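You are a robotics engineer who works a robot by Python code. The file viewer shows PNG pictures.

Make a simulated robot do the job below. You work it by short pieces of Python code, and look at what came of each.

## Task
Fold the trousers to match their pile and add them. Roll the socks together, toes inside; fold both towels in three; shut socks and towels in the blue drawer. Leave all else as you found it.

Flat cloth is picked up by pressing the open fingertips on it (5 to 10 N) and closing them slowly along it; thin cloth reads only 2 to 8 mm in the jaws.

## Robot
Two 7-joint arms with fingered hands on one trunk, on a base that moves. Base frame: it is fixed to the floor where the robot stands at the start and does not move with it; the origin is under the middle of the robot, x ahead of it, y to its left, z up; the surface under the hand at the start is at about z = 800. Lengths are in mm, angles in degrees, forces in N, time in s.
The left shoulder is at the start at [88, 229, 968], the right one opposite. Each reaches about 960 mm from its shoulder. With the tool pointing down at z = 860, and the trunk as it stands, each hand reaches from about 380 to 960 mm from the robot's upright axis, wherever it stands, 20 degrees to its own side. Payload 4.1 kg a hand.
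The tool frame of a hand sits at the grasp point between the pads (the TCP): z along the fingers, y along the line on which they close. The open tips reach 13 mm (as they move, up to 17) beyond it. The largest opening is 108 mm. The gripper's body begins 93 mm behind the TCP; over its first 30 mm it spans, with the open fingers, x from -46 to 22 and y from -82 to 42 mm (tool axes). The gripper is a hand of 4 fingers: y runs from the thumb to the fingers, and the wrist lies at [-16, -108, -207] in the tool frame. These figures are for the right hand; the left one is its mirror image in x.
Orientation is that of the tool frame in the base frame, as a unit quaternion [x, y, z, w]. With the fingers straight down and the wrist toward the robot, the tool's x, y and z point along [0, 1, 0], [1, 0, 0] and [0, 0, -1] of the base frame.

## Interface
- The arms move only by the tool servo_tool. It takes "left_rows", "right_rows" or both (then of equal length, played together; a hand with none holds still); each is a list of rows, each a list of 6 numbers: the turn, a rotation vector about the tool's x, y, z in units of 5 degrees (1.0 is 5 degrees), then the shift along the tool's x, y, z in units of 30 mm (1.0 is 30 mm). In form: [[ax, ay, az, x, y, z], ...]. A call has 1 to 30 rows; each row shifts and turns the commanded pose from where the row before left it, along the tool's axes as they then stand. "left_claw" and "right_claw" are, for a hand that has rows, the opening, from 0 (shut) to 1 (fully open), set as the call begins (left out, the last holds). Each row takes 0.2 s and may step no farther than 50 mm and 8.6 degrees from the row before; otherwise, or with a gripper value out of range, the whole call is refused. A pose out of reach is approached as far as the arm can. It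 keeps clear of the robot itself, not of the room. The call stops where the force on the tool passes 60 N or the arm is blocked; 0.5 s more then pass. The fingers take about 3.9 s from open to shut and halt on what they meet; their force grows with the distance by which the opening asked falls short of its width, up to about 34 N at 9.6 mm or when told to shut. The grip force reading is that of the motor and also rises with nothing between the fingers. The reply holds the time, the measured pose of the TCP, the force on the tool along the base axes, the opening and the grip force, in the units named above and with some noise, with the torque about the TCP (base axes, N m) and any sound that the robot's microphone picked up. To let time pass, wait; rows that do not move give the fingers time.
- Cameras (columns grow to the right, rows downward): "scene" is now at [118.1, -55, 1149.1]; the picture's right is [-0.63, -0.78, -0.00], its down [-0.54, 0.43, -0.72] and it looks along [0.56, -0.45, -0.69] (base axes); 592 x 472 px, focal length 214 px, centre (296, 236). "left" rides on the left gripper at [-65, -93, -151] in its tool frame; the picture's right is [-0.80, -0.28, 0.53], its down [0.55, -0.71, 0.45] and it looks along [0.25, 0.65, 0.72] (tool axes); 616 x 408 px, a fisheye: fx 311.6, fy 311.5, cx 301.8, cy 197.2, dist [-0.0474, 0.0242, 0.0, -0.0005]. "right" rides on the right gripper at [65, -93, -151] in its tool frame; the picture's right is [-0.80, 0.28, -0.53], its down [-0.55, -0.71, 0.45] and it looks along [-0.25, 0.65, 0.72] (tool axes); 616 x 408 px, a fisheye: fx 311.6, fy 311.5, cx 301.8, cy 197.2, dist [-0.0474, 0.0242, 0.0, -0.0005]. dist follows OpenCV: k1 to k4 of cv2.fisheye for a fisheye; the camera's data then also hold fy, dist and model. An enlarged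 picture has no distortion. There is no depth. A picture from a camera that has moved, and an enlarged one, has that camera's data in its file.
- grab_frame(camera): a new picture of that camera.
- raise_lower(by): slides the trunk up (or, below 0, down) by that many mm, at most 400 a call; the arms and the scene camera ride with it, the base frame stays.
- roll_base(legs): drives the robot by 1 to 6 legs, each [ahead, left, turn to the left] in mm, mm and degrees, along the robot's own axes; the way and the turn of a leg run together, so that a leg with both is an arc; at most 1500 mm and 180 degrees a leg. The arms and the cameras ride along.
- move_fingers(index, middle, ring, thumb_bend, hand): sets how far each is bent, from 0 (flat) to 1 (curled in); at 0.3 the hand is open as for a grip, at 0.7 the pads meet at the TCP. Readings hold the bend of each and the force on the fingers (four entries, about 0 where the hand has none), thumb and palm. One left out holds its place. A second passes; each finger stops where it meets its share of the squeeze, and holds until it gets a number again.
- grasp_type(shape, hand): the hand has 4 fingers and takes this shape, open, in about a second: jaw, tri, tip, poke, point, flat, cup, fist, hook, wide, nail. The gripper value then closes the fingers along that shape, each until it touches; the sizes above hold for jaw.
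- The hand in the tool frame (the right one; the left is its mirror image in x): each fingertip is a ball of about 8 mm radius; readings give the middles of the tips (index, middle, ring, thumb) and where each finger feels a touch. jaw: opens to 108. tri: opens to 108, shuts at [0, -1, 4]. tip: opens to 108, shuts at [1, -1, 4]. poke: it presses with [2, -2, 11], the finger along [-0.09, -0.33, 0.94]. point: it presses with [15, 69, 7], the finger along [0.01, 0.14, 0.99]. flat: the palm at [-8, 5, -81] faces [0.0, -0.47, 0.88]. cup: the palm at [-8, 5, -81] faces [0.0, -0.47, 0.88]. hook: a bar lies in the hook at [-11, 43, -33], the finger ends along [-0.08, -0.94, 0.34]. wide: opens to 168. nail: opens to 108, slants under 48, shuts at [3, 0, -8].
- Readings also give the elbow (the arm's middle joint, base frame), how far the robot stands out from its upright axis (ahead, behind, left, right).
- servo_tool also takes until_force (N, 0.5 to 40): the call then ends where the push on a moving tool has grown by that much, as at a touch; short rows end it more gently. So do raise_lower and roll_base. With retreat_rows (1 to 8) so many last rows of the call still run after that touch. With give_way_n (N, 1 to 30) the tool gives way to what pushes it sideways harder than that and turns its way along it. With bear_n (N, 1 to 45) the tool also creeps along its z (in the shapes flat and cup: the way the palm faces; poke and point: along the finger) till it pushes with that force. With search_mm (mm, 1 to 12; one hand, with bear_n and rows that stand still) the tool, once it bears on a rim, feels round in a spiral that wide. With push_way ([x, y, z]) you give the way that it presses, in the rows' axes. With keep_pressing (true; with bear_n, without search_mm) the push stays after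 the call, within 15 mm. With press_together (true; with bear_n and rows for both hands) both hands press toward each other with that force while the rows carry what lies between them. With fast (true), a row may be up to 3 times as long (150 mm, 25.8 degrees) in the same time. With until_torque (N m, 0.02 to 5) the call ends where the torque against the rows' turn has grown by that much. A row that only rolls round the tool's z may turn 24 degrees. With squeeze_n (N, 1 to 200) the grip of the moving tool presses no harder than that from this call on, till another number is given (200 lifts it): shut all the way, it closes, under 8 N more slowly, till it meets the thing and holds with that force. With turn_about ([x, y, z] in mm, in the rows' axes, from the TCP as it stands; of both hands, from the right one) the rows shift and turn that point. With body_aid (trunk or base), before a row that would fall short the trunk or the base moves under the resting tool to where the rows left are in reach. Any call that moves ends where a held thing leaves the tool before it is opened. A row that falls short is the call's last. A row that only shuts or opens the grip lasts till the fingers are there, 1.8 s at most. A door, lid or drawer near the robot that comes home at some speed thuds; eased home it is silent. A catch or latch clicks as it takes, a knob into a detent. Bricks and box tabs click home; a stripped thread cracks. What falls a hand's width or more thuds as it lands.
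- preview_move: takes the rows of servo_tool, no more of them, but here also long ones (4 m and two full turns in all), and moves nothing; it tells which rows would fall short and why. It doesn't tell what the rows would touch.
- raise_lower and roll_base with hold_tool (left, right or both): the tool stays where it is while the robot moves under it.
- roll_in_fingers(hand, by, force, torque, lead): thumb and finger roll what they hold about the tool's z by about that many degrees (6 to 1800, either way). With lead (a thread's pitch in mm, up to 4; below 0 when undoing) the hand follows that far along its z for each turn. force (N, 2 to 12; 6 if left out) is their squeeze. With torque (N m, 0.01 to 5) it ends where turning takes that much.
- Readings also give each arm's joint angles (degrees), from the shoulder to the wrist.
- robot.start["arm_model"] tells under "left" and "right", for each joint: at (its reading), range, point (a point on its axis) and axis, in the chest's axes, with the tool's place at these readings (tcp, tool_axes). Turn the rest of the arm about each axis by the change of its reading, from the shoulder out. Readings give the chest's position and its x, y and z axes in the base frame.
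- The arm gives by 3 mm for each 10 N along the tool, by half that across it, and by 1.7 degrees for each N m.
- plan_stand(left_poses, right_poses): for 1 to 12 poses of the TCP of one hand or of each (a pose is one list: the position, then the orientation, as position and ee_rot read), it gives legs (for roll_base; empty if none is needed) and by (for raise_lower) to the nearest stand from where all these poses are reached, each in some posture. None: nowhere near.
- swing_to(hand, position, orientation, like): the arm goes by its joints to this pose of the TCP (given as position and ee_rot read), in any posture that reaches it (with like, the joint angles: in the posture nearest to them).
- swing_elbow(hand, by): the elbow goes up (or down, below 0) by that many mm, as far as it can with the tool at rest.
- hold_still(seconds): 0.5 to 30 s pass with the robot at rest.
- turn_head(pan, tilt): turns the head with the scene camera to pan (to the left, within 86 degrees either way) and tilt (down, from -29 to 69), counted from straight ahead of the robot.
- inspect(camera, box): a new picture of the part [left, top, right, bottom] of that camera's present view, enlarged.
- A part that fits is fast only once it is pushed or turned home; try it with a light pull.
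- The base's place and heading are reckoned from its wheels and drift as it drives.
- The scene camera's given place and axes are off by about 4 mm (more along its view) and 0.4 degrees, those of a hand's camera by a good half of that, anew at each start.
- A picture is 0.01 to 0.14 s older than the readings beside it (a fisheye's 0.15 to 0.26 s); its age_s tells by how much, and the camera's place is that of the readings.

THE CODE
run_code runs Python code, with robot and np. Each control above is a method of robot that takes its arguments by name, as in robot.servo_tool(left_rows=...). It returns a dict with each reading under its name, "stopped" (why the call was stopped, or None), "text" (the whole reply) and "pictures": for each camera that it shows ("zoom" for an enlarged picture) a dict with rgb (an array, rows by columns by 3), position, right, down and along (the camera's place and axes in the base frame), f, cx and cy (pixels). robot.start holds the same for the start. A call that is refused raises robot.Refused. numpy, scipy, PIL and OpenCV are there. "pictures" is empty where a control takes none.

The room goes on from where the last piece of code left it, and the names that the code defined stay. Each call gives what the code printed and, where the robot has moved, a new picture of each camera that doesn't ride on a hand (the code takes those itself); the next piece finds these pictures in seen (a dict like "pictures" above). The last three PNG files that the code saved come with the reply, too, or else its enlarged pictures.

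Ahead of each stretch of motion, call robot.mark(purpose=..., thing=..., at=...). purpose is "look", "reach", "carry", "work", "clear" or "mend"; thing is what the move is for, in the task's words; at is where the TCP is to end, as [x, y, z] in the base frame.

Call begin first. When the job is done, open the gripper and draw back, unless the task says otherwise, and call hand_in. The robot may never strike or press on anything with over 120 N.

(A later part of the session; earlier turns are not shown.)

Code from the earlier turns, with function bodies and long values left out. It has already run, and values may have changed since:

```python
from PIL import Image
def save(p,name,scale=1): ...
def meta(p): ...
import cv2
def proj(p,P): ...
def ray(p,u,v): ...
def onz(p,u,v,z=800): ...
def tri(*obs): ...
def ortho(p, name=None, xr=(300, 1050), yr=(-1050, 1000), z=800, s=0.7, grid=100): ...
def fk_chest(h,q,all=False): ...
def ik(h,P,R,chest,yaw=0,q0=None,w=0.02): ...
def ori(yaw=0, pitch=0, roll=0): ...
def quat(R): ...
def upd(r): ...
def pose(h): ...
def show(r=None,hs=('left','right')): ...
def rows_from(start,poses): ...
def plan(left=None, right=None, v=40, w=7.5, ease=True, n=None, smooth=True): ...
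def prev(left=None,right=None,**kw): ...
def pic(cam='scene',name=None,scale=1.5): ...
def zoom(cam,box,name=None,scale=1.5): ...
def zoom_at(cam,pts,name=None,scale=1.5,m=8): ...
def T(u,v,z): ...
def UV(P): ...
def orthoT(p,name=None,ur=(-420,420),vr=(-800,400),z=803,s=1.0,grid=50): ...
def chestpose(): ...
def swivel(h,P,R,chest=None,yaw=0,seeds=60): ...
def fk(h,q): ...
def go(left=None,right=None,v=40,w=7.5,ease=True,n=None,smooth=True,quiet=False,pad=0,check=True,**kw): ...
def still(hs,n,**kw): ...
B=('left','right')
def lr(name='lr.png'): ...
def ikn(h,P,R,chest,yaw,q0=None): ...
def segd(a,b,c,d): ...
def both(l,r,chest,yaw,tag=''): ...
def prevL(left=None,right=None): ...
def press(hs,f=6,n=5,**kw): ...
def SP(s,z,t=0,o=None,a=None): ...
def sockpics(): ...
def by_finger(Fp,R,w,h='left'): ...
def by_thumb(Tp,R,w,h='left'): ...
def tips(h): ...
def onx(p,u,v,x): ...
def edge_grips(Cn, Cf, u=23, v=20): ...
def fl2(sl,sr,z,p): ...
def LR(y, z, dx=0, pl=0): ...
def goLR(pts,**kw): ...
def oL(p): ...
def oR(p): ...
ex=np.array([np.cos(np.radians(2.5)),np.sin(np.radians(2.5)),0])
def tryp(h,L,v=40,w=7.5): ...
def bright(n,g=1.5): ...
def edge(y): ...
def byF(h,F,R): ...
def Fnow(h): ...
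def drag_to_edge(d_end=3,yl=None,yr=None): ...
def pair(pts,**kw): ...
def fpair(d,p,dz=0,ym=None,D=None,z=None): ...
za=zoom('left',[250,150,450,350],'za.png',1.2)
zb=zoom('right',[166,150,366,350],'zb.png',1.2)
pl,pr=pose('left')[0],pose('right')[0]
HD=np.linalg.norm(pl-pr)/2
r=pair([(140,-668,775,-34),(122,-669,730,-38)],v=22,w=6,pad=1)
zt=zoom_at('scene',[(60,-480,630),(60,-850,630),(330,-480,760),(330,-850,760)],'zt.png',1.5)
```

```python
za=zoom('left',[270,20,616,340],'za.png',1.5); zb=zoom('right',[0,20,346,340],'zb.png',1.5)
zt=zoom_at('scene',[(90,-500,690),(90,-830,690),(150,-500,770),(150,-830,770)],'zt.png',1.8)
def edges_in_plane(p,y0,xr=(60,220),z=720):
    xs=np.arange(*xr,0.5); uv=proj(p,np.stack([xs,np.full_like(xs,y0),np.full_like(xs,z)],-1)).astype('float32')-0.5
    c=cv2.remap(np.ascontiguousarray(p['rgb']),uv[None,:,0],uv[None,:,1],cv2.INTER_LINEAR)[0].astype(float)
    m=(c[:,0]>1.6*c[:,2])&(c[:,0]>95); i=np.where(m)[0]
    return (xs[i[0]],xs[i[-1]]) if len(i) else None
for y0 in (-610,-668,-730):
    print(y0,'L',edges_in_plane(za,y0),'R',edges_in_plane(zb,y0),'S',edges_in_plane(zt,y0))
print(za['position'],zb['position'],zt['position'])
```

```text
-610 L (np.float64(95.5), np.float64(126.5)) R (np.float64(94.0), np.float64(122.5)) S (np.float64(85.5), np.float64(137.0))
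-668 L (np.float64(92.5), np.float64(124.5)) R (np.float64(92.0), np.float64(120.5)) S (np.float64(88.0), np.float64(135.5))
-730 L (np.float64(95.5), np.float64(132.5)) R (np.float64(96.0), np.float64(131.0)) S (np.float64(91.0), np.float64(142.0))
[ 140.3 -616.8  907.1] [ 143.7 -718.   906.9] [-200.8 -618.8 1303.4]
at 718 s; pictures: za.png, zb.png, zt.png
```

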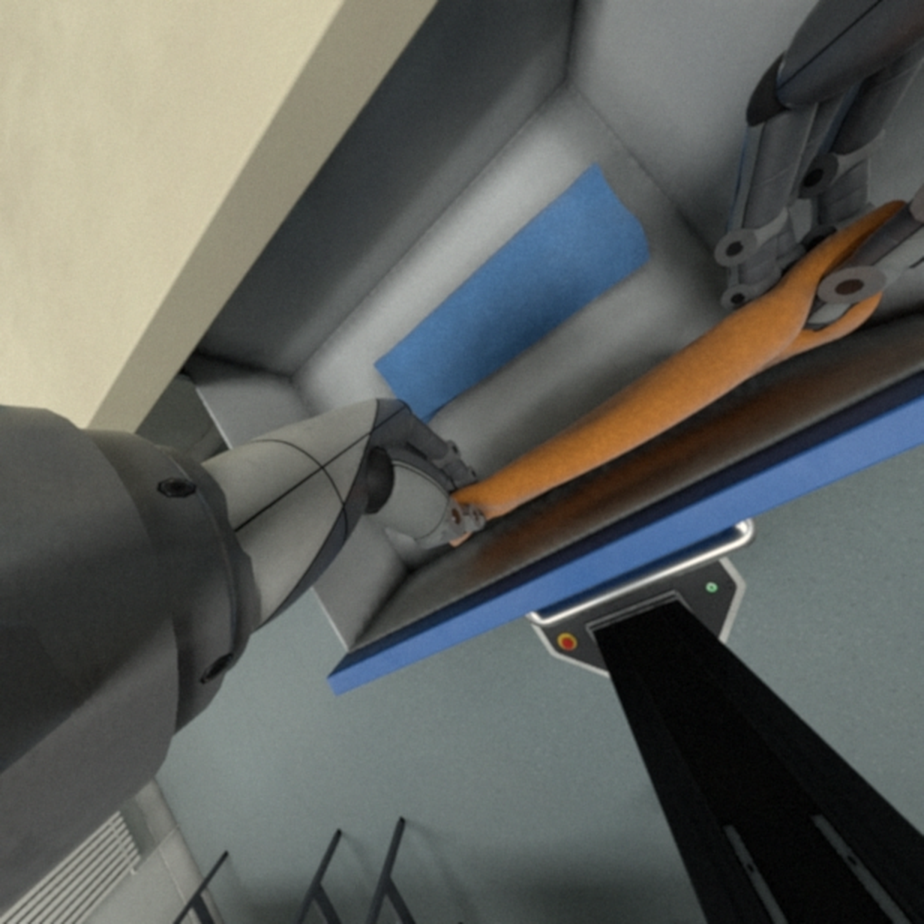

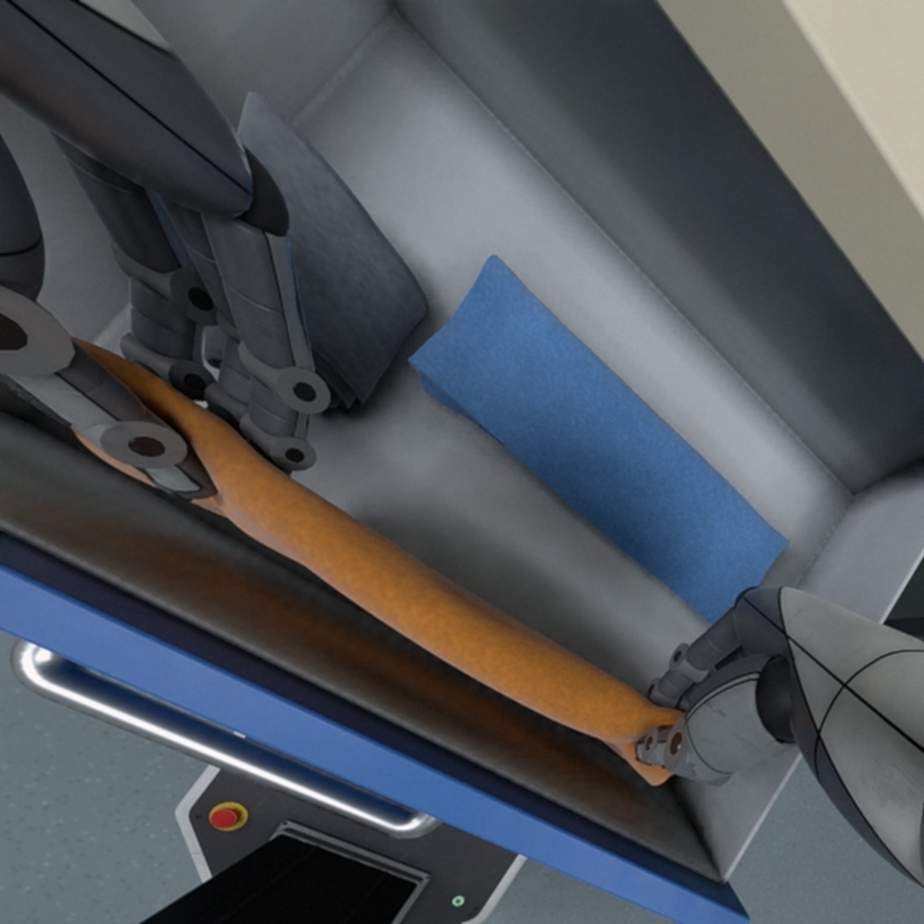

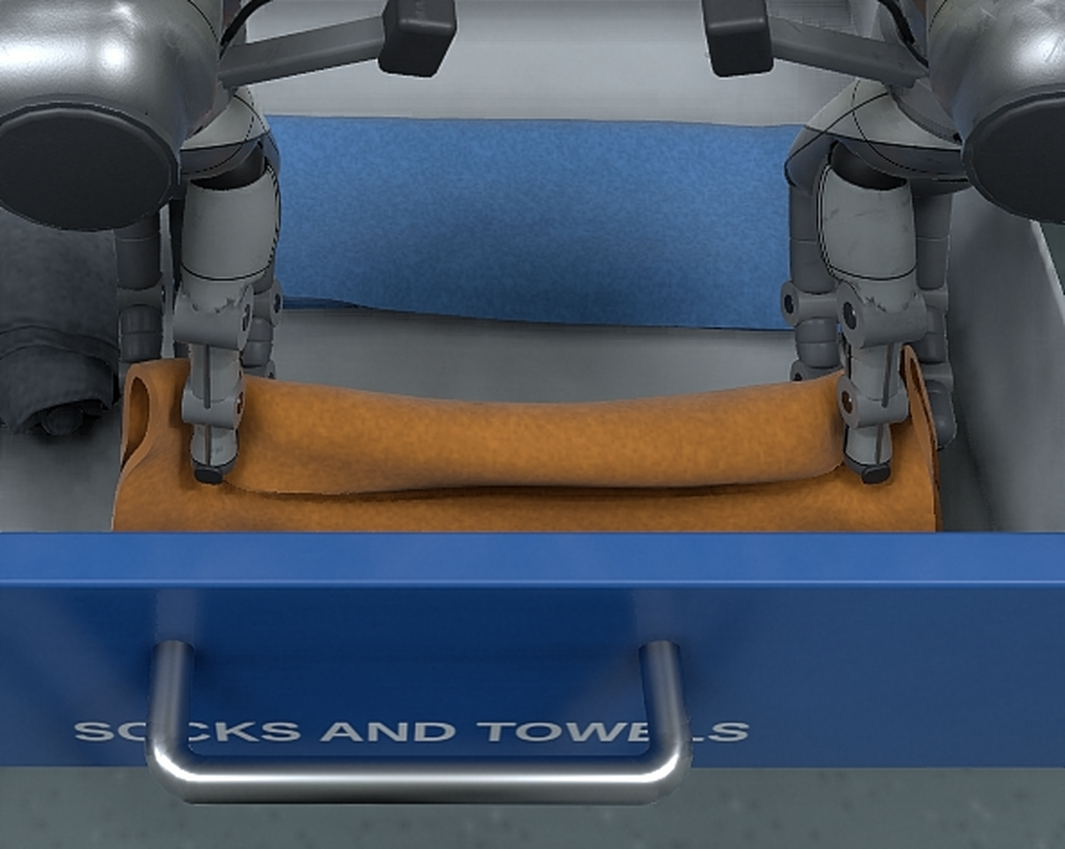

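```python
HD+=1.0
r=pair([(116,-669,700,-42),(122,-669,688,-44),(142,-668,670,-45),(168,-667,658,-45)],v=11,w=5,pad=1)
print(tips('left'),tips('right'))
zt=zoom_at('scene',[(110,-500,630),(110,-830,630),(240,-500,700),(240,-830,700)],'zt.png',1.7)
a,b=lr()
```

```text
> left joints allow a turn about the tool's z of: [130.0, -70.0]
  > right joints allow a turn about the tool's z of: [70.0, -130.0]
l [ 162.9 -551.1  658. ] yaw 2.5 z [-0.7  -0.03 -0.71] F [-5.8, -1.8, -1.8] w 1.2 gf 18.1 q [56, 33, -71, 101, 70, -88, 77] el [50.0, -241.0, 926.0]
r [ 172.9 -783.4  658.1] yaw 2.5 z [-0.7  -0.03 -0.71] F [0.2, 3.5, -1.8] w 0.0 gf 18.7 q [48, 47, -64, 107, 70, -88, 66] el [33.0, -1068.0, 931.0]
t 720.9 base [-338.3, -624.9, 2.4] chest [-335.8, -624.6, 1087.1]
[[ 166.2 -561.1  649.6]
 [ 166.3 -540.3  650.4]
 [ 164.1 -523.7  655.6]
 [ 152.3 -552.7  662.9]] [[ 175.7 -774.3  648. ]
 [ 176.3 -793.6  649.5]
 [ 175.8 -810.5  656.7]
 [ 163.1 -783.3  663.1]]
at 721 s; pictures: scene, zt.png, lr.png
```

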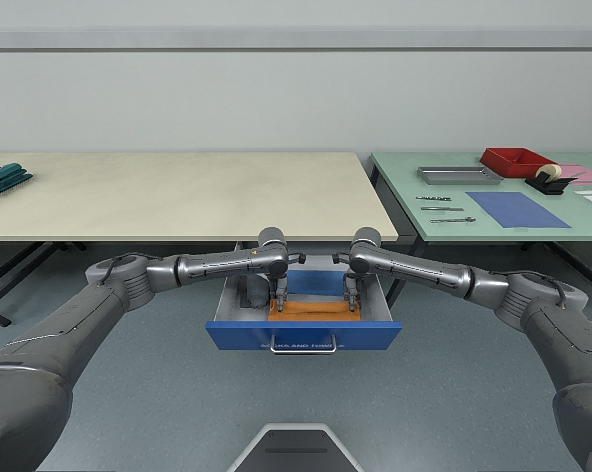

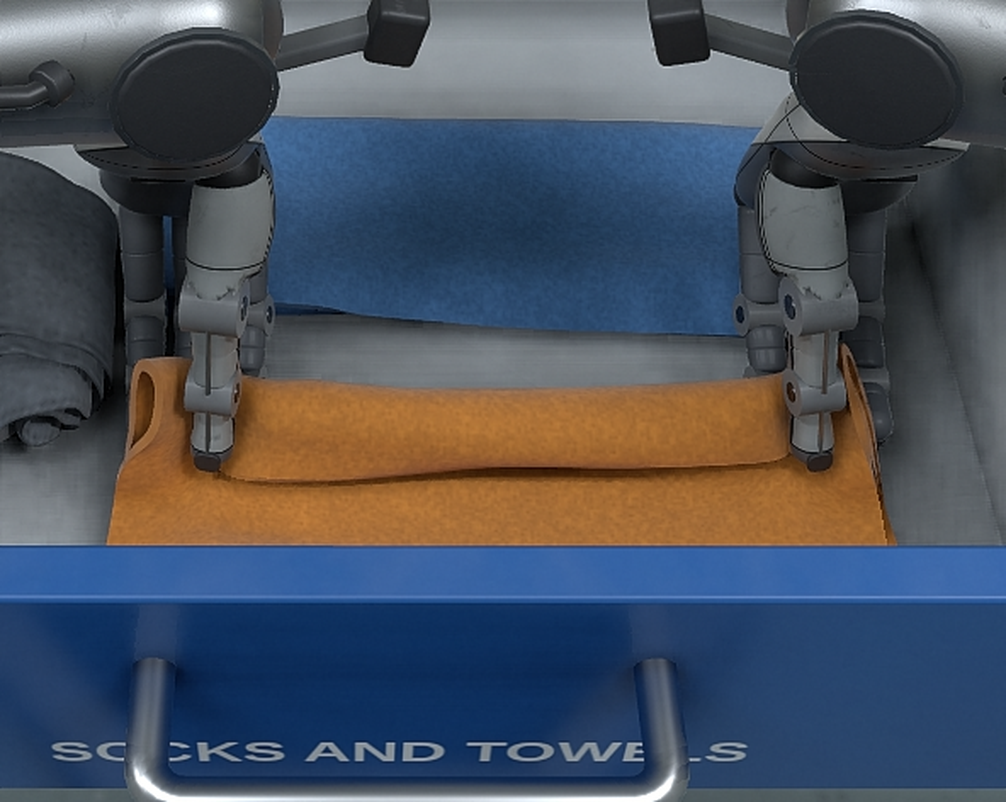

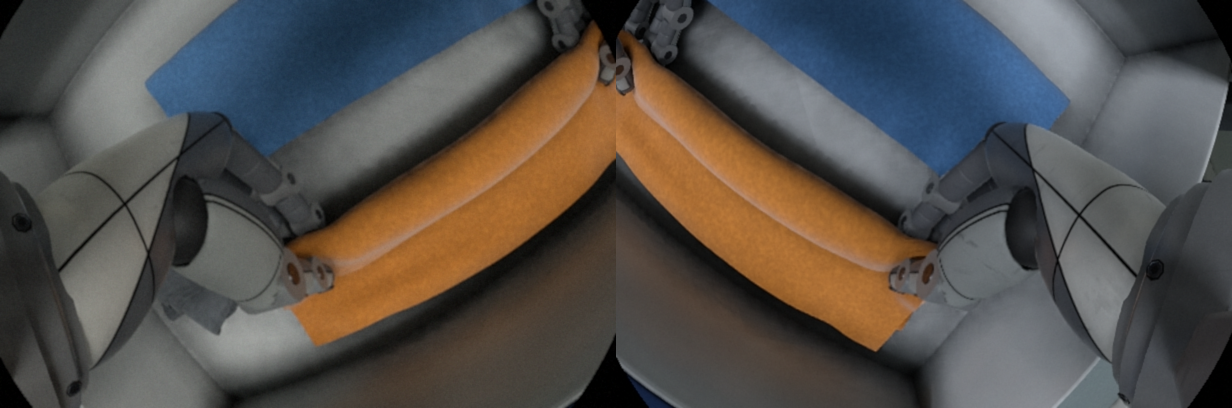

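```python
HD-=0.7
r=pair([(167,-667,655,-25),(165,-667,648,-4)],v=10,w=7,pad=1)
print(tips('left'),tips('right'))
robot.mark(purpose='clear',thing='orange towel',at=[190,-667,800])
for h in B:
    r=robot.move_fingers(hand=h,index=0.3,middle=0.3,ring=0.3,thumb_bend=0.69); upd(r)
r=robot.hold_still(seconds=0.8); show(r)
print(tips('left'),tips('right'))
zt=zoom_at('scene',[(110,-500,630),(110,-830,630),(280,-500,700),(280,-830,700)],'zt.png',1.7)
a,b=lr()
```

```text
> left joints allow a turn about the tool's z of: [100.0, -70.0]
  > right joints allow a turn about the tool's z of: [80.0, -70.0]
l [ 159.9 -552.5  651.6] yaw 2.4 z [-0.07 -0.01 -1.  ] F [-2.5, -0.1, 6.6] w 0.8 gf 17.9 q [48, 37, -85, 121, 16, -87, 98] el [4.0, -204.0, 887.0]
r [ 170.  -781.8  650. ] yaw 2.5 z [-0.07 -0.   -1.  ] F [-1.4, 0.8, 2.8] w 0.0 gf 17.8 q [33, 52, -72, 126, 13, -79, 84] el [-48.0, -1117.0, 890.0]
t 723.2 base [-338.3, -624.9, 2.4] chest [-337.7, -624.7, 1088.4]
[[ 169.4 -562.1  645.2]
 [ 169.1 -542.8  646.2]
 [ 162.2 -525.1  650.9]
 [ 150.8 -554.3  648.4]] [[ 178.7 -771.5  643.6]
 [ 180.  -791.5  644.6]
 [ 173.3 -808.9  650.1]
 [ 161.1 -781.   647.2]]
l [ 159.4 -551.9  649. ] yaw 2.4 z [-0.08 -0.01 -1.  ] F [-3.0, -0.2, 2.6] w 52.4 gf 0.0 q [47, 37, -85, 121, 16, -87, 98] el [3.0, -205.0, 886.0]
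r [ 169.9 -782.2  648.9] yaw 2.5 z [-0.08 -0.01 -1.  ] F [-1.6, 0.2, 3.1] w 54.4 gf 0.0 q [33, 52, -72, 126, 13, -79, 84] el [-48.0, -1117.0, 890.0]
t 726.7 base [-338.3, -624.9, 2.4] chest [-337.3, -624.7, 1088.3]
[[ 218.3 -558.   640. ]
 [ 220.4 -539.2  640. ]
 [ 220.3 -521.6  643.1]
 [ 151.2 -553.6  647.2]] [[ 229.  -770.8  640.5]
 [ 228.7 -789.2  639.5]
 [ 226.9 -807.   643. ]
 [ 160.6 -781.5  646.9]]
at 727 s; pictures: scene, zt.png, lr.png
```

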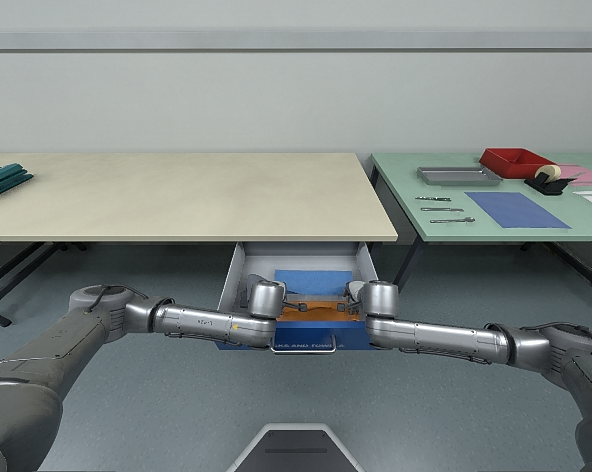

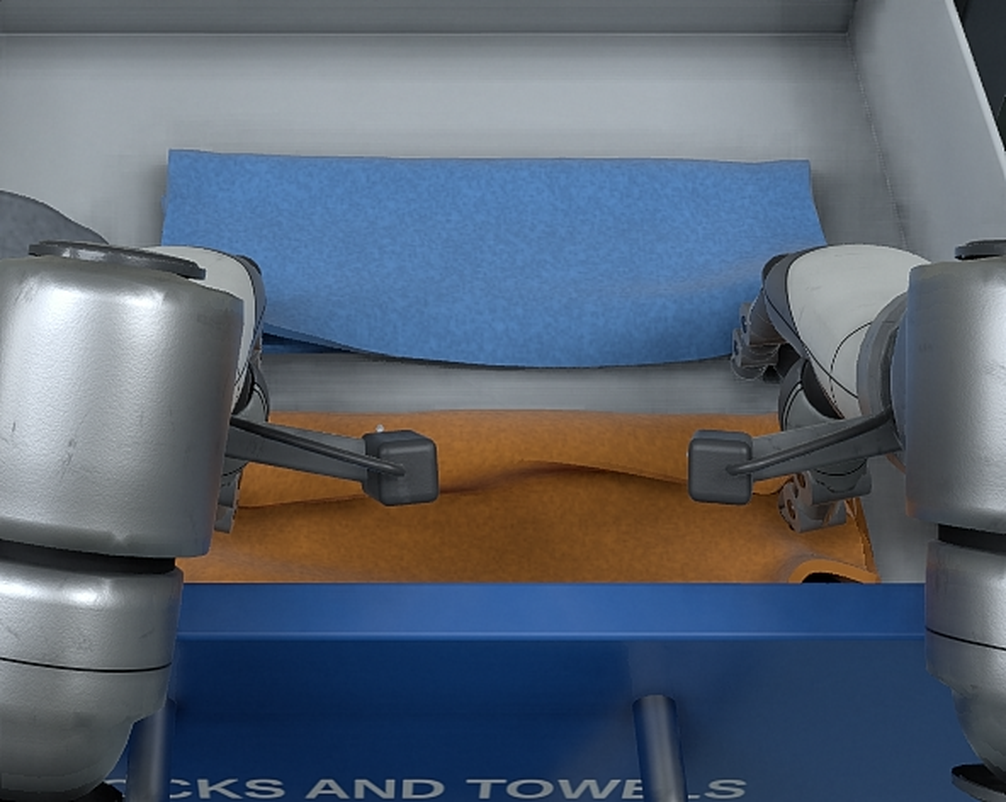

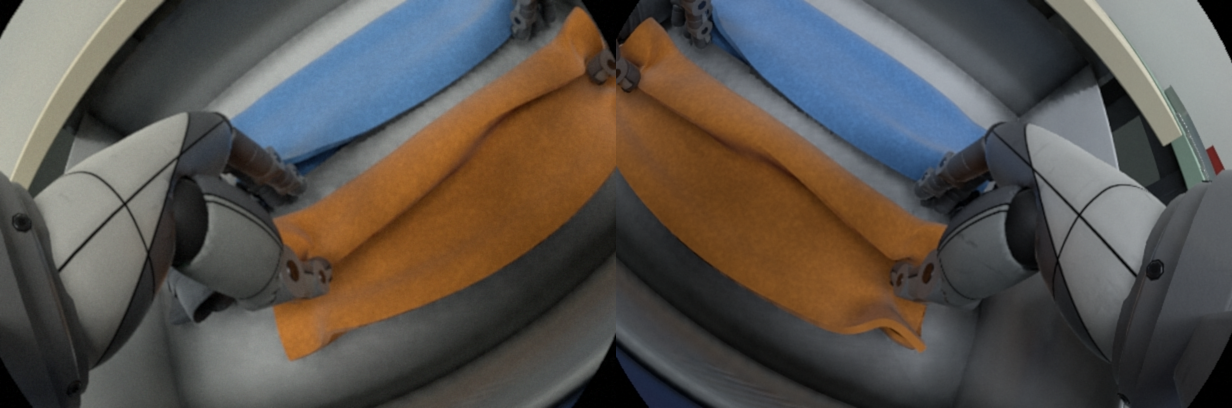

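```python
r=pair([(162,-667,658,-6),(160,-667,680,-12),(185,-667,760,-24),(215,-667,815,-28)],v=28)
a,b=lr()
o2=ortho(a,None,xr=(50,380),yr=(-870,-370),z=639,s=1.7,grid=50)
o3=ortho(b,None,xr=(50,380),yr=(-870,-370),z=639,s=1.7,grid=50)
Image.fromarray(np.hstack([o2,o3])).save('o.png'); bright('o.png',1.15)
zt=zoom_at('scene',[(110,-380,630),(110,-860,630),(380,-380,660),(380,-860,660)],'zt.png',1.7)
```

```text
> left joints allow a turn about the tool's z of: [160.0, -130.0]
  > right joints allow a turn about the tool's z of: [150.0, -210.0]
l [ 209.8 -551.9  814.6] yaw 2.9 z [-0.46 -0.02 -0.89] F [-2.8, -0.4, -2.0] w 52.2 gf 0.0 q [66, 38, -63, 115, 68, -97, 85] el [73.0, -222.0, 1003.0]
r [ 219.9 -783.2  814.1] yaw 2.4 z [-0.47 -0.02 -0.88] F [-0.8, 1.7, -1.8] w 52.0 gf 0.0 q [57, 55, -56, 121, 69, -94, 73] el [46.0, -1095.0, 1010.0]
t 729.6 base [-338.3, -624.9, 2.4] chest [-335.7, -624.7, 1087.7]
at 730 s; pictures: scene, lr.png, o.png, zt.png
```

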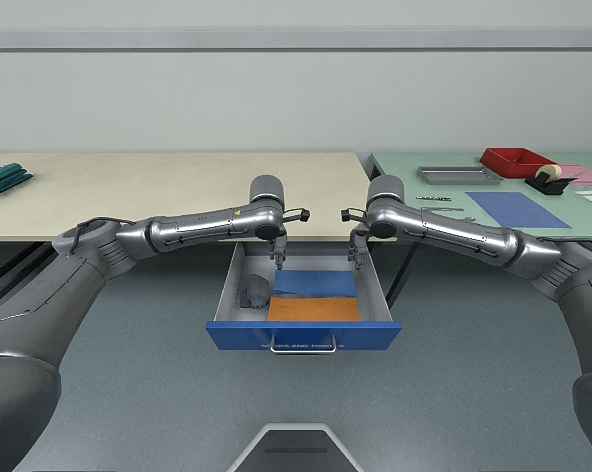

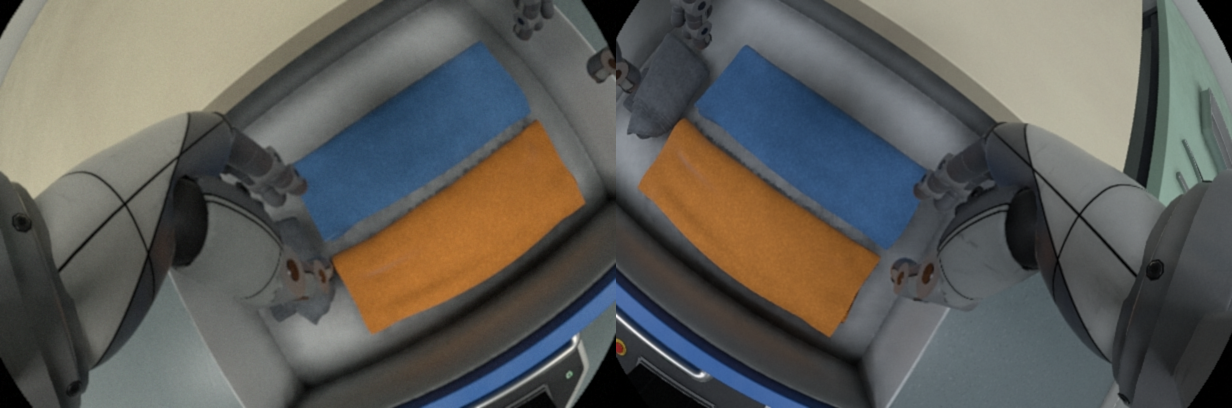

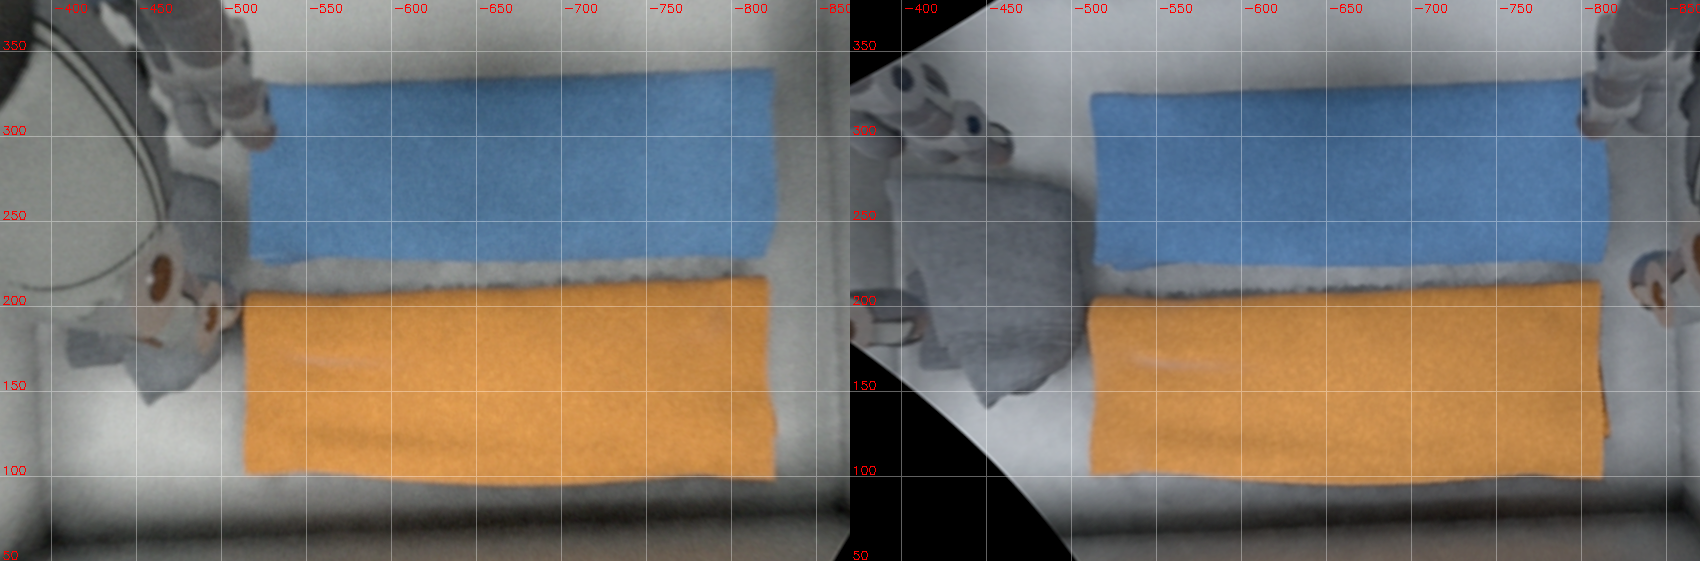

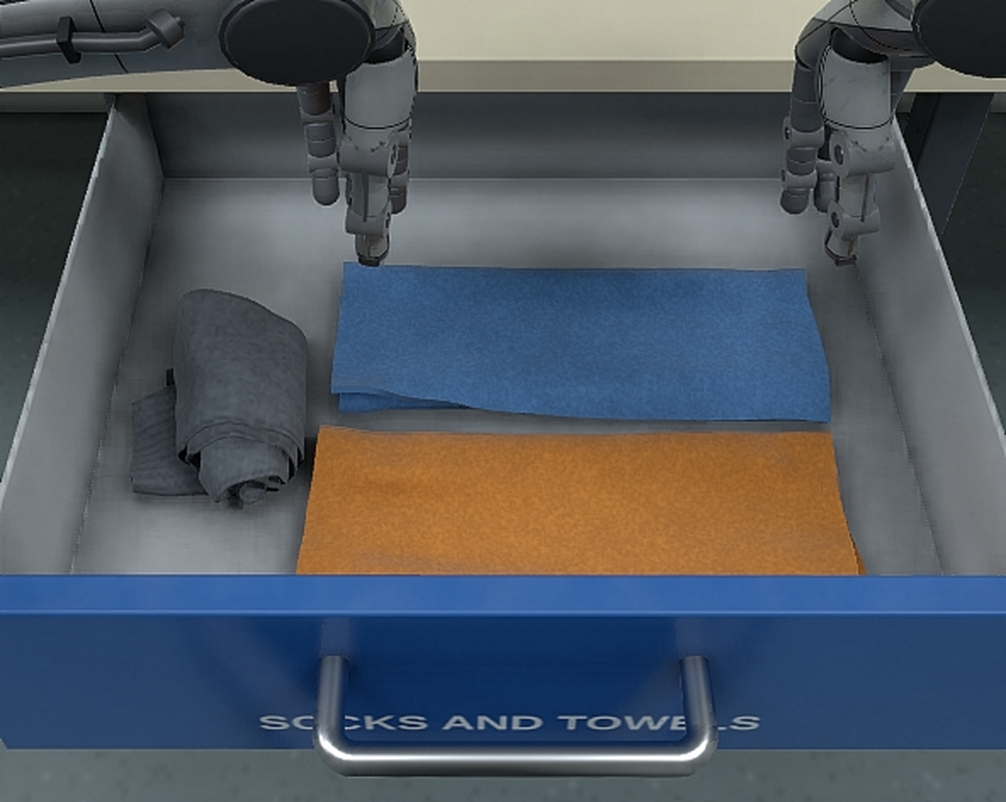

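```python
z1=zoom_at('right',[(85,-740,636),(85,-840,636),(235,-740,636),(235,-840,636)],'z1.png',1.3); bright('z1.png',1.2)
z2=zoom_at('left',[(85,-490,636),(85,-590,636),(250,-490,636),(250,-590,636)],'z2.png',1.3); bright('z2.png',1.2)
z3=zoom_at('left',[(85,-700,636),(85,-840,636),(235,-700,636),(235,-840,636)],'z3.png',1.3); bright('z3.png',1.2)
```

```text
at 730 s; pictures: z1.png, z2.png, z3.png
```

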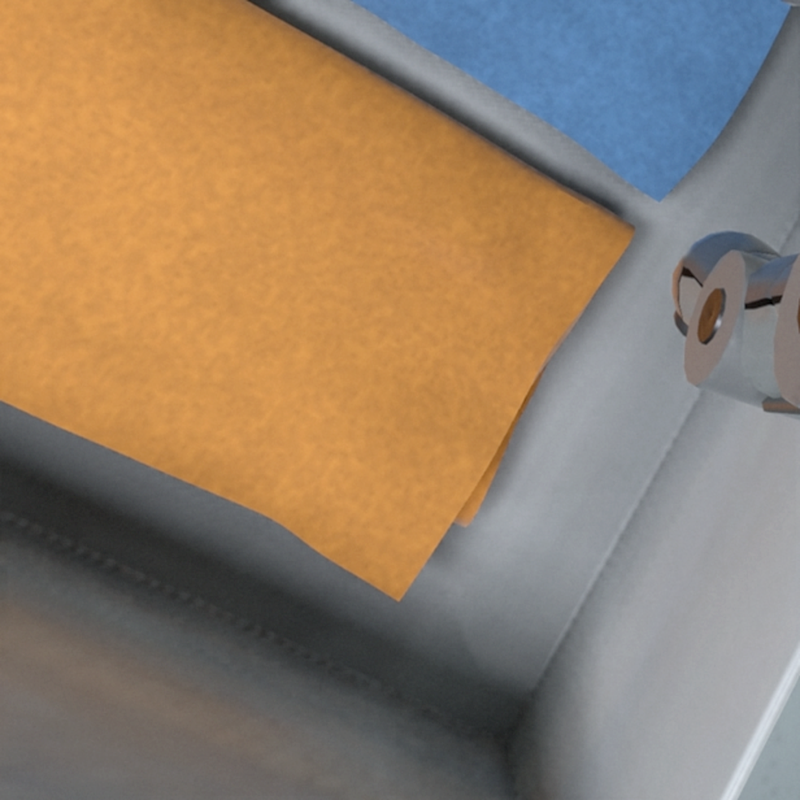

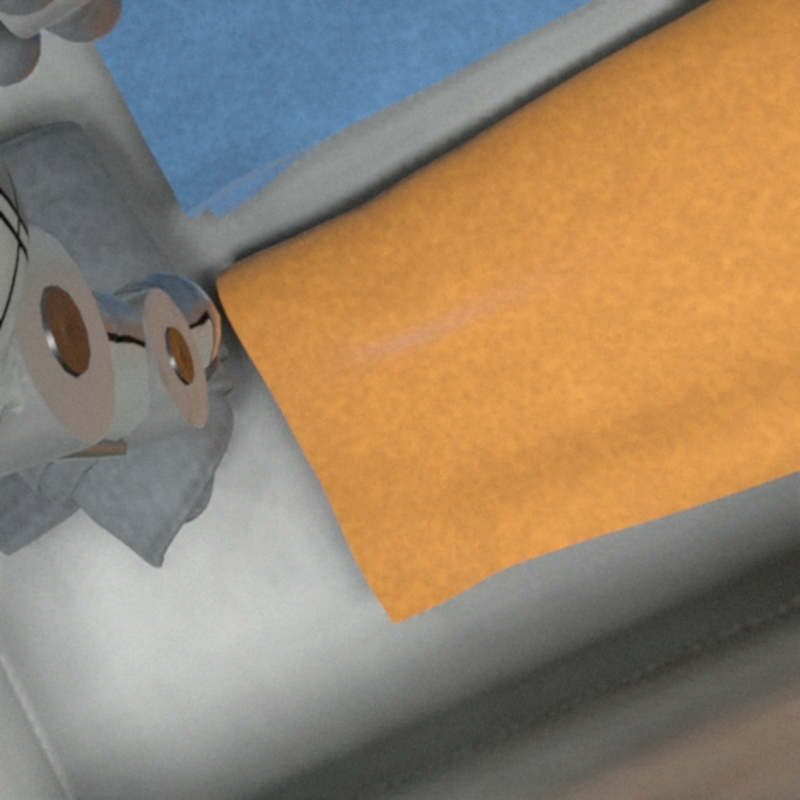

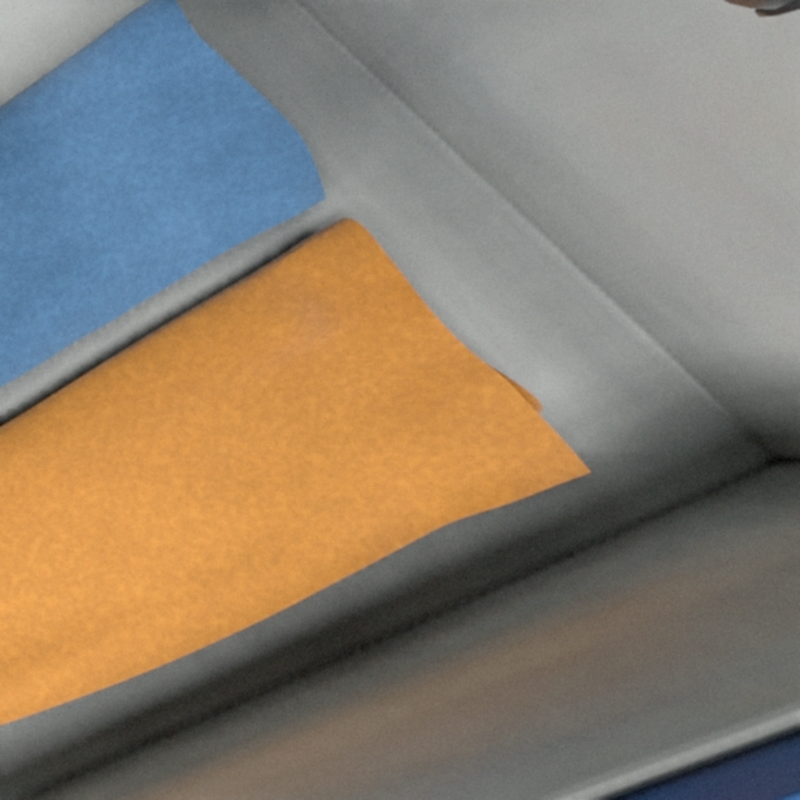

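```python
S=1.3
for nm,u,v in [('top corner R',(399,601),(591,472)),('crease R',(469,526),(542,408)),('nose R',(635,231),(356,220)),('blue corner R',(660,202),(325,200))]:
    X,e=tri((z1,u[0]/S,u[1]/S),(z3,v[0]/S,v[1]/S)); print(nm,X.round(0),round(e[0],1))
z4=zoom_at('right',[(85,-380,636),(85,-620,636),(290,-380,660),(290,-620,636)],'z4.png',1.4); bright('z4.png',1.3)
```

```text
top corner R [ 110. -803.  676.] 0.2
crease R [ 130. -810.  667.] 0.3
nose R [ 214. -803.  672.] 0.1
blue corner R [ 225. -808.  658.] 1.0
at 730 s; pictures: z4.png
```

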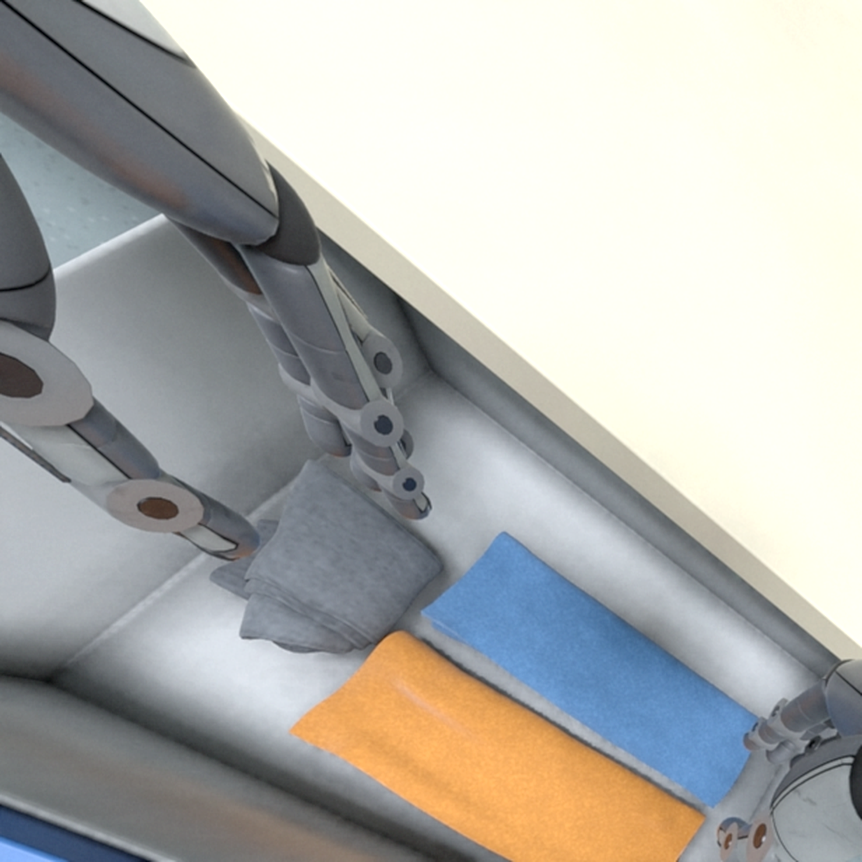

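```python
zs=zoom_at('scene',[(150,-395,630),(150,-505,630),(285,-395,680),(285,-505,680)],'zs.png',1.6); bright('zs.png',1.35)
print('cuff end',onz(zt,133/1.7,445/1.7,634).round(0),'roll left',onz(zt,176/1.7,400/1.7,660).round(0),'roll right',onz(zt,305/1.7,400/1.7,652).round(0))
z5=zoom_at('right',[(140,-395,630),(140,-505,630),(285,-395,680),(285,-505,680)],'z5.png',1.3); bright('z5.png',1.35)
```

```text
cuff end [ 196. -404.  634.] roll left [ 211. -431.  660.] roll right [ 219. -503.  652.]
at 730 s; pictures: zs.png, z5.png
```

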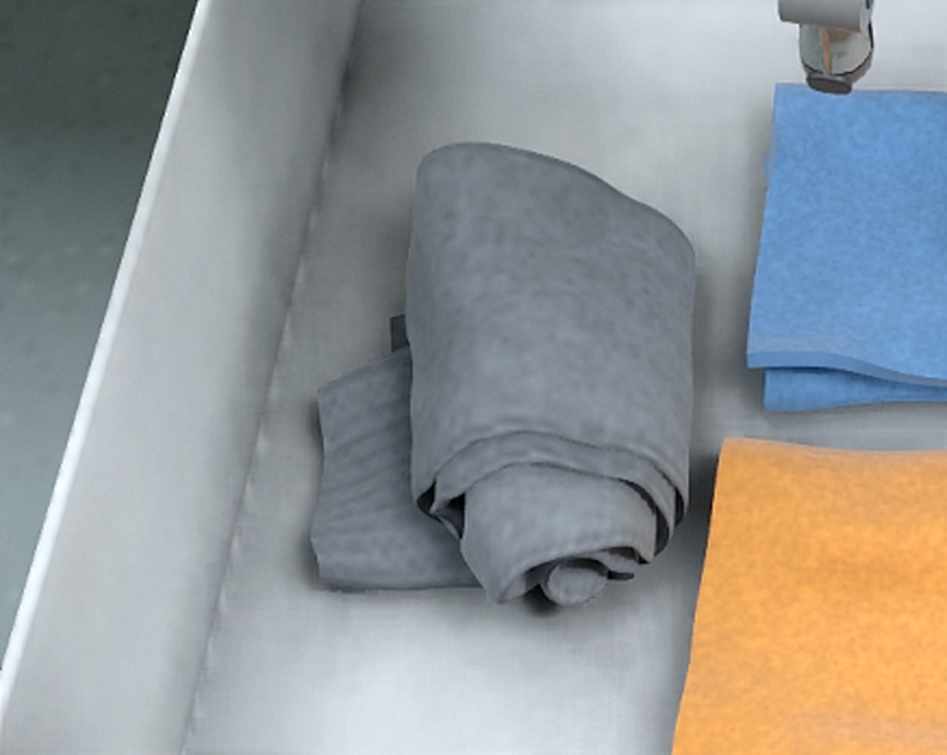

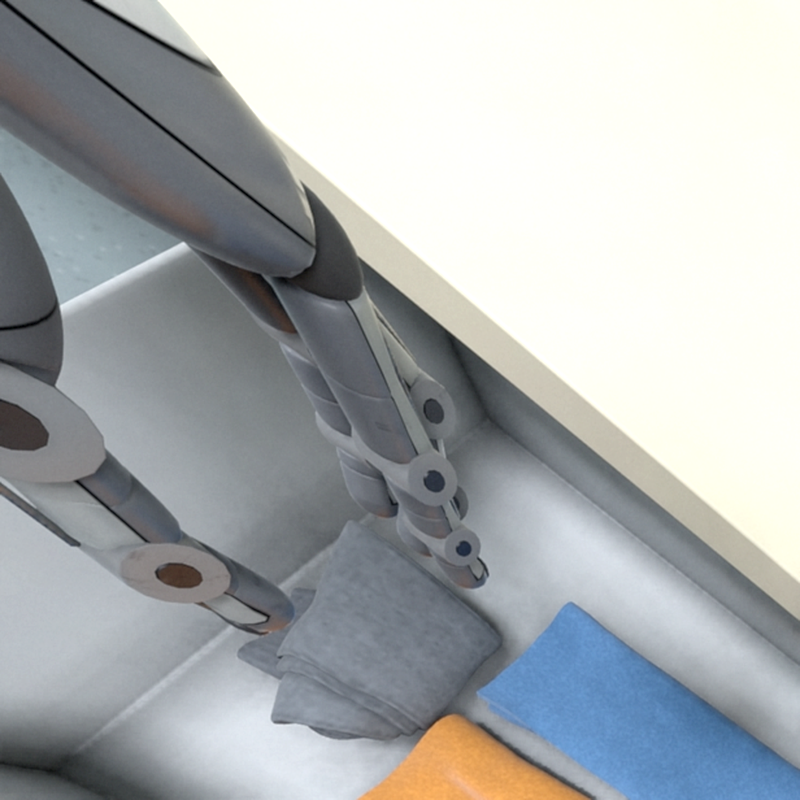

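```python
robot.mark(purpose='mend',thing='socks',at=[207,-428,681])
RN=ori(-87.5,-30)
r=go(left=[((208,-520,790),ori(-45,-28)),((209,-492,735),ori(-82,-30)),((209,-486,700),RN)],v=35,w=8,left_claw=0.05)
print(tips('left'))
zs=zoom_at('scene',[(150,-385,630),(150,-525,630),(285,-385,720),(285,-525,720)],'zs.png',1.4); bright('zs.png',1.35)
za=zoom('left',[230,130,480,380],'za.png',1.2); bright('za.png',1.35)
```

```text
> left joints allow a turn about the tool's z of: [170.0, -160.0]
l [ 209.6 -486.2  699.1] yaw -87.4 z [-0.03  0.5  -0.87] F [-1.0, 0.4, -1.3] w 6.0 gf 0.2 q [62, 41, -74, 109, 71, -77, -11] el [53.0, -200.0, 981.0]
t 732.8 base [-338.3, -624.9, 2.4] chest [-335.7, -624.5, 1088.4]
[[ 202.3 -494.3  691.3]
 [ 219.4 -492.1  691.1]
 [ 238.1 -494.5  693. ]
 [ 207.7 -474.9  701.4]]
at 733 s; pictures: scene, zs.png, za.png
```

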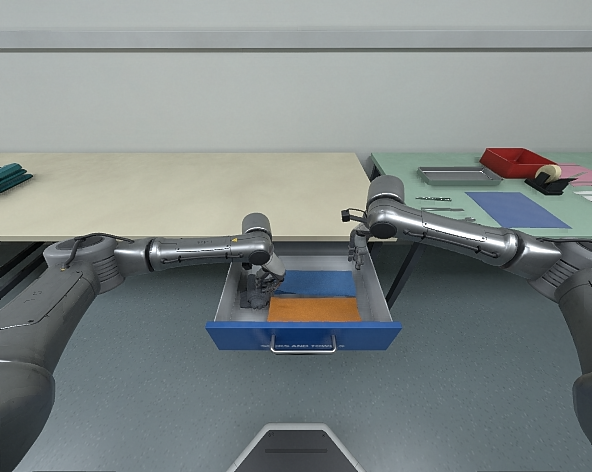

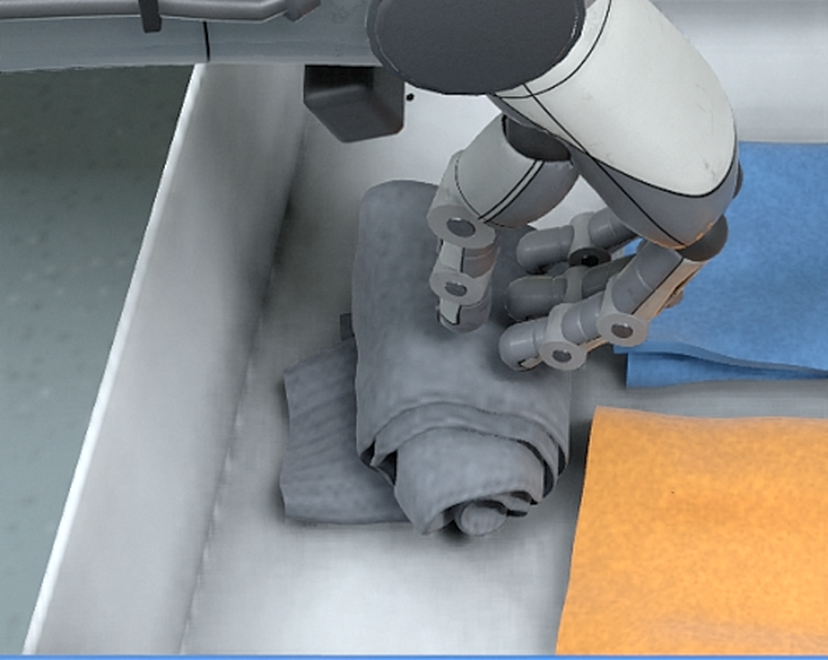

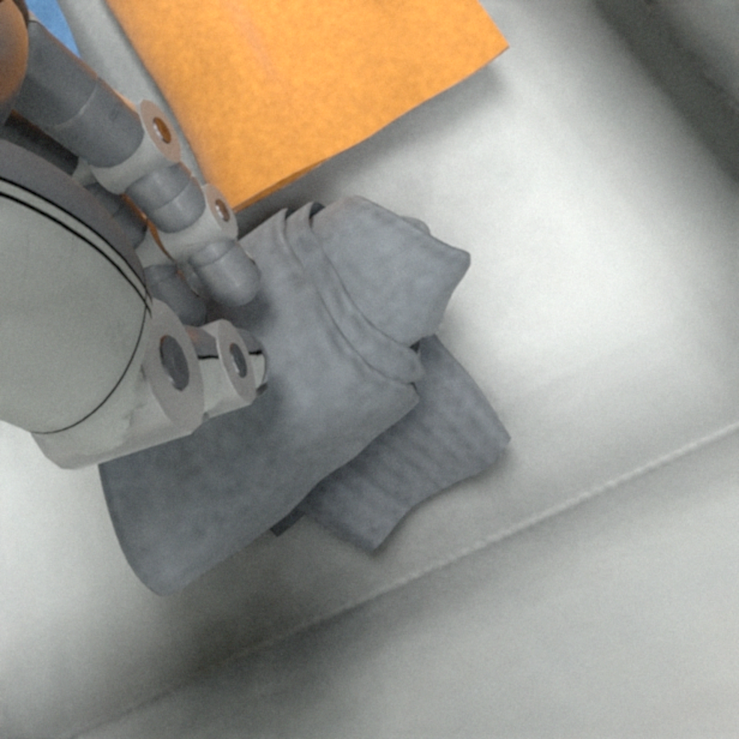

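```python
r=go(left=[((209.5,-487,678),RN),((209,-474,678),RN),((208,-456,680),RN)],v=9,pad=1)
zs=zoom_at('scene',[(150,-385,630),(150,-525,630),(285,-385,720),(285,-525,720)],'zs.png',1.4); bright('zs.png',1.35)
za=zoom('left',[230,130,480,380],'za.png',1.2); bright('za.png',1.35)
```

```text
> left joints allow a turn about the tool's z of: [170.0, -100.0]
l [ 207.3 -456.3  680. ] yaw -87.9 z [-0.02  0.5  -0.87] F [-0.6, -0.5, -1.5] w 6.0 gf 0.0 q [59, 44, -74, 109, 70, -75, -14] el [38.0, -179.0, 975.0]
t 734.7 base [-338.3, -624.9, 2.4] chest [-335.9, -624.3, 1088.4]
at 735 s; pictures: scene, zs.png, za.png
```

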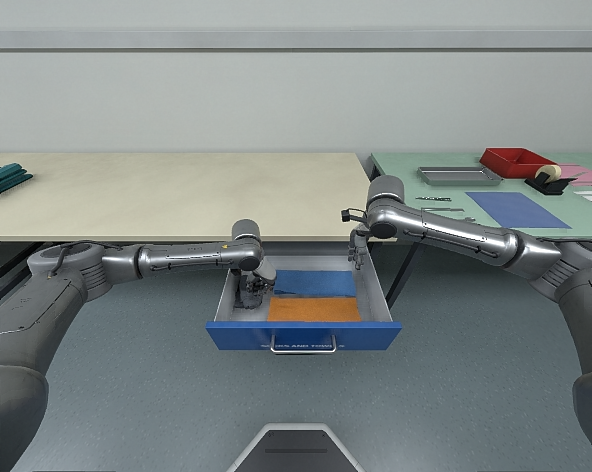

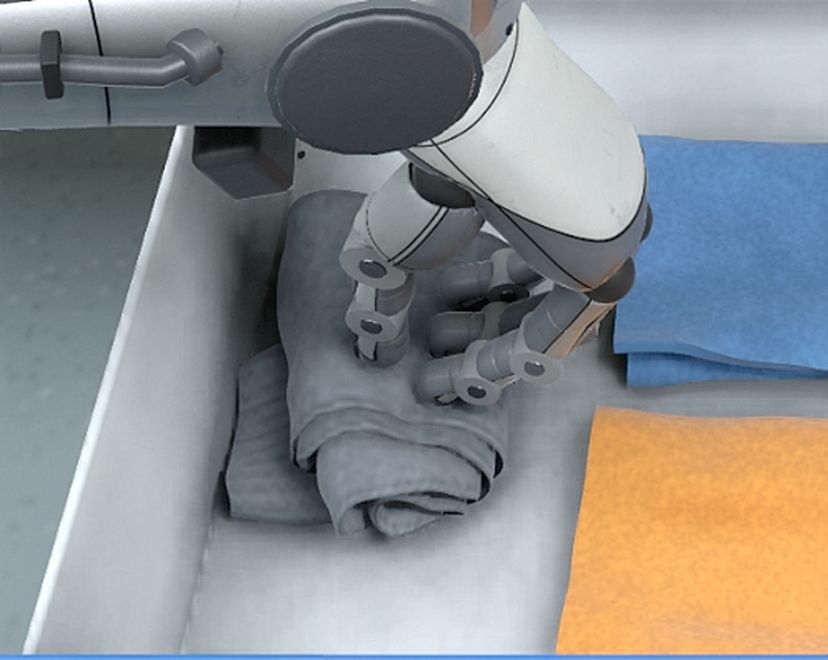

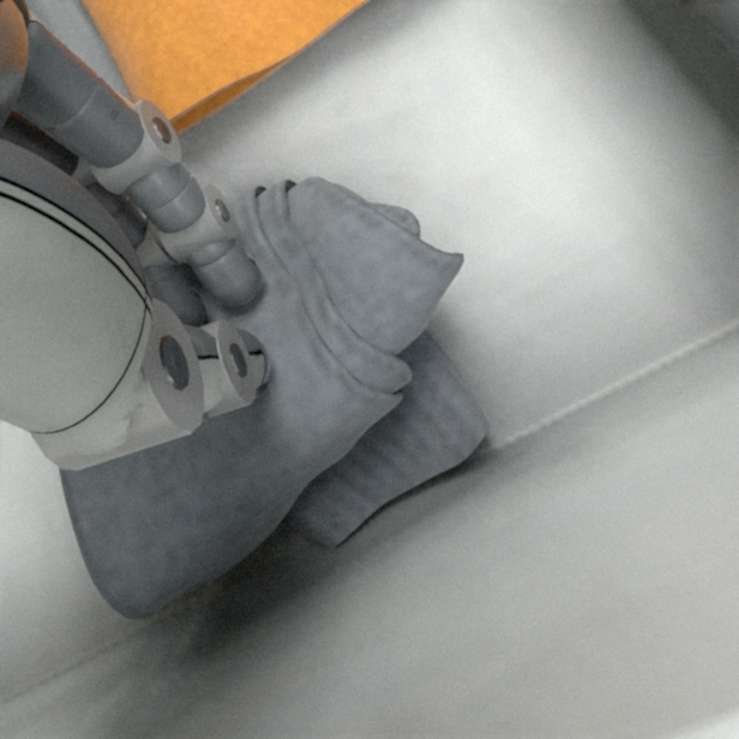

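```python
r=go(left=[((207,-443,681),RN),((206.5,-429,681),ori(-87.5,-32))],v=8,pad=1)
zs=zoom_at('scene',[(150,-375,630),(150,-515,630),(285,-375,720),(285,-515,720)],'zs.png',1.4); bright('zs.png',1.45)
za=zoom('left',[230,130,480,380],'za.png',1.2); bright('za.png',1.45)
```

```text
> left joints allow a turn about the tool's z of: [170.0, -100.0]
l [ 207.  -428.7  681.2] yaw -87.2 z [-0.03  0.53 -0.85] F [-0.8, -2.3, -2.4] w 6.0 gf 0.0 q [59, 47, -75, 110, 70, -76, -15] el [31.0, -166.0, 981.0]
t 736.5 base [-338.3, -624.9, 2.4] chest [-335.8, -624.4, 1088.4]
at 737 s; pictures: scene, zs.png, za.png
```

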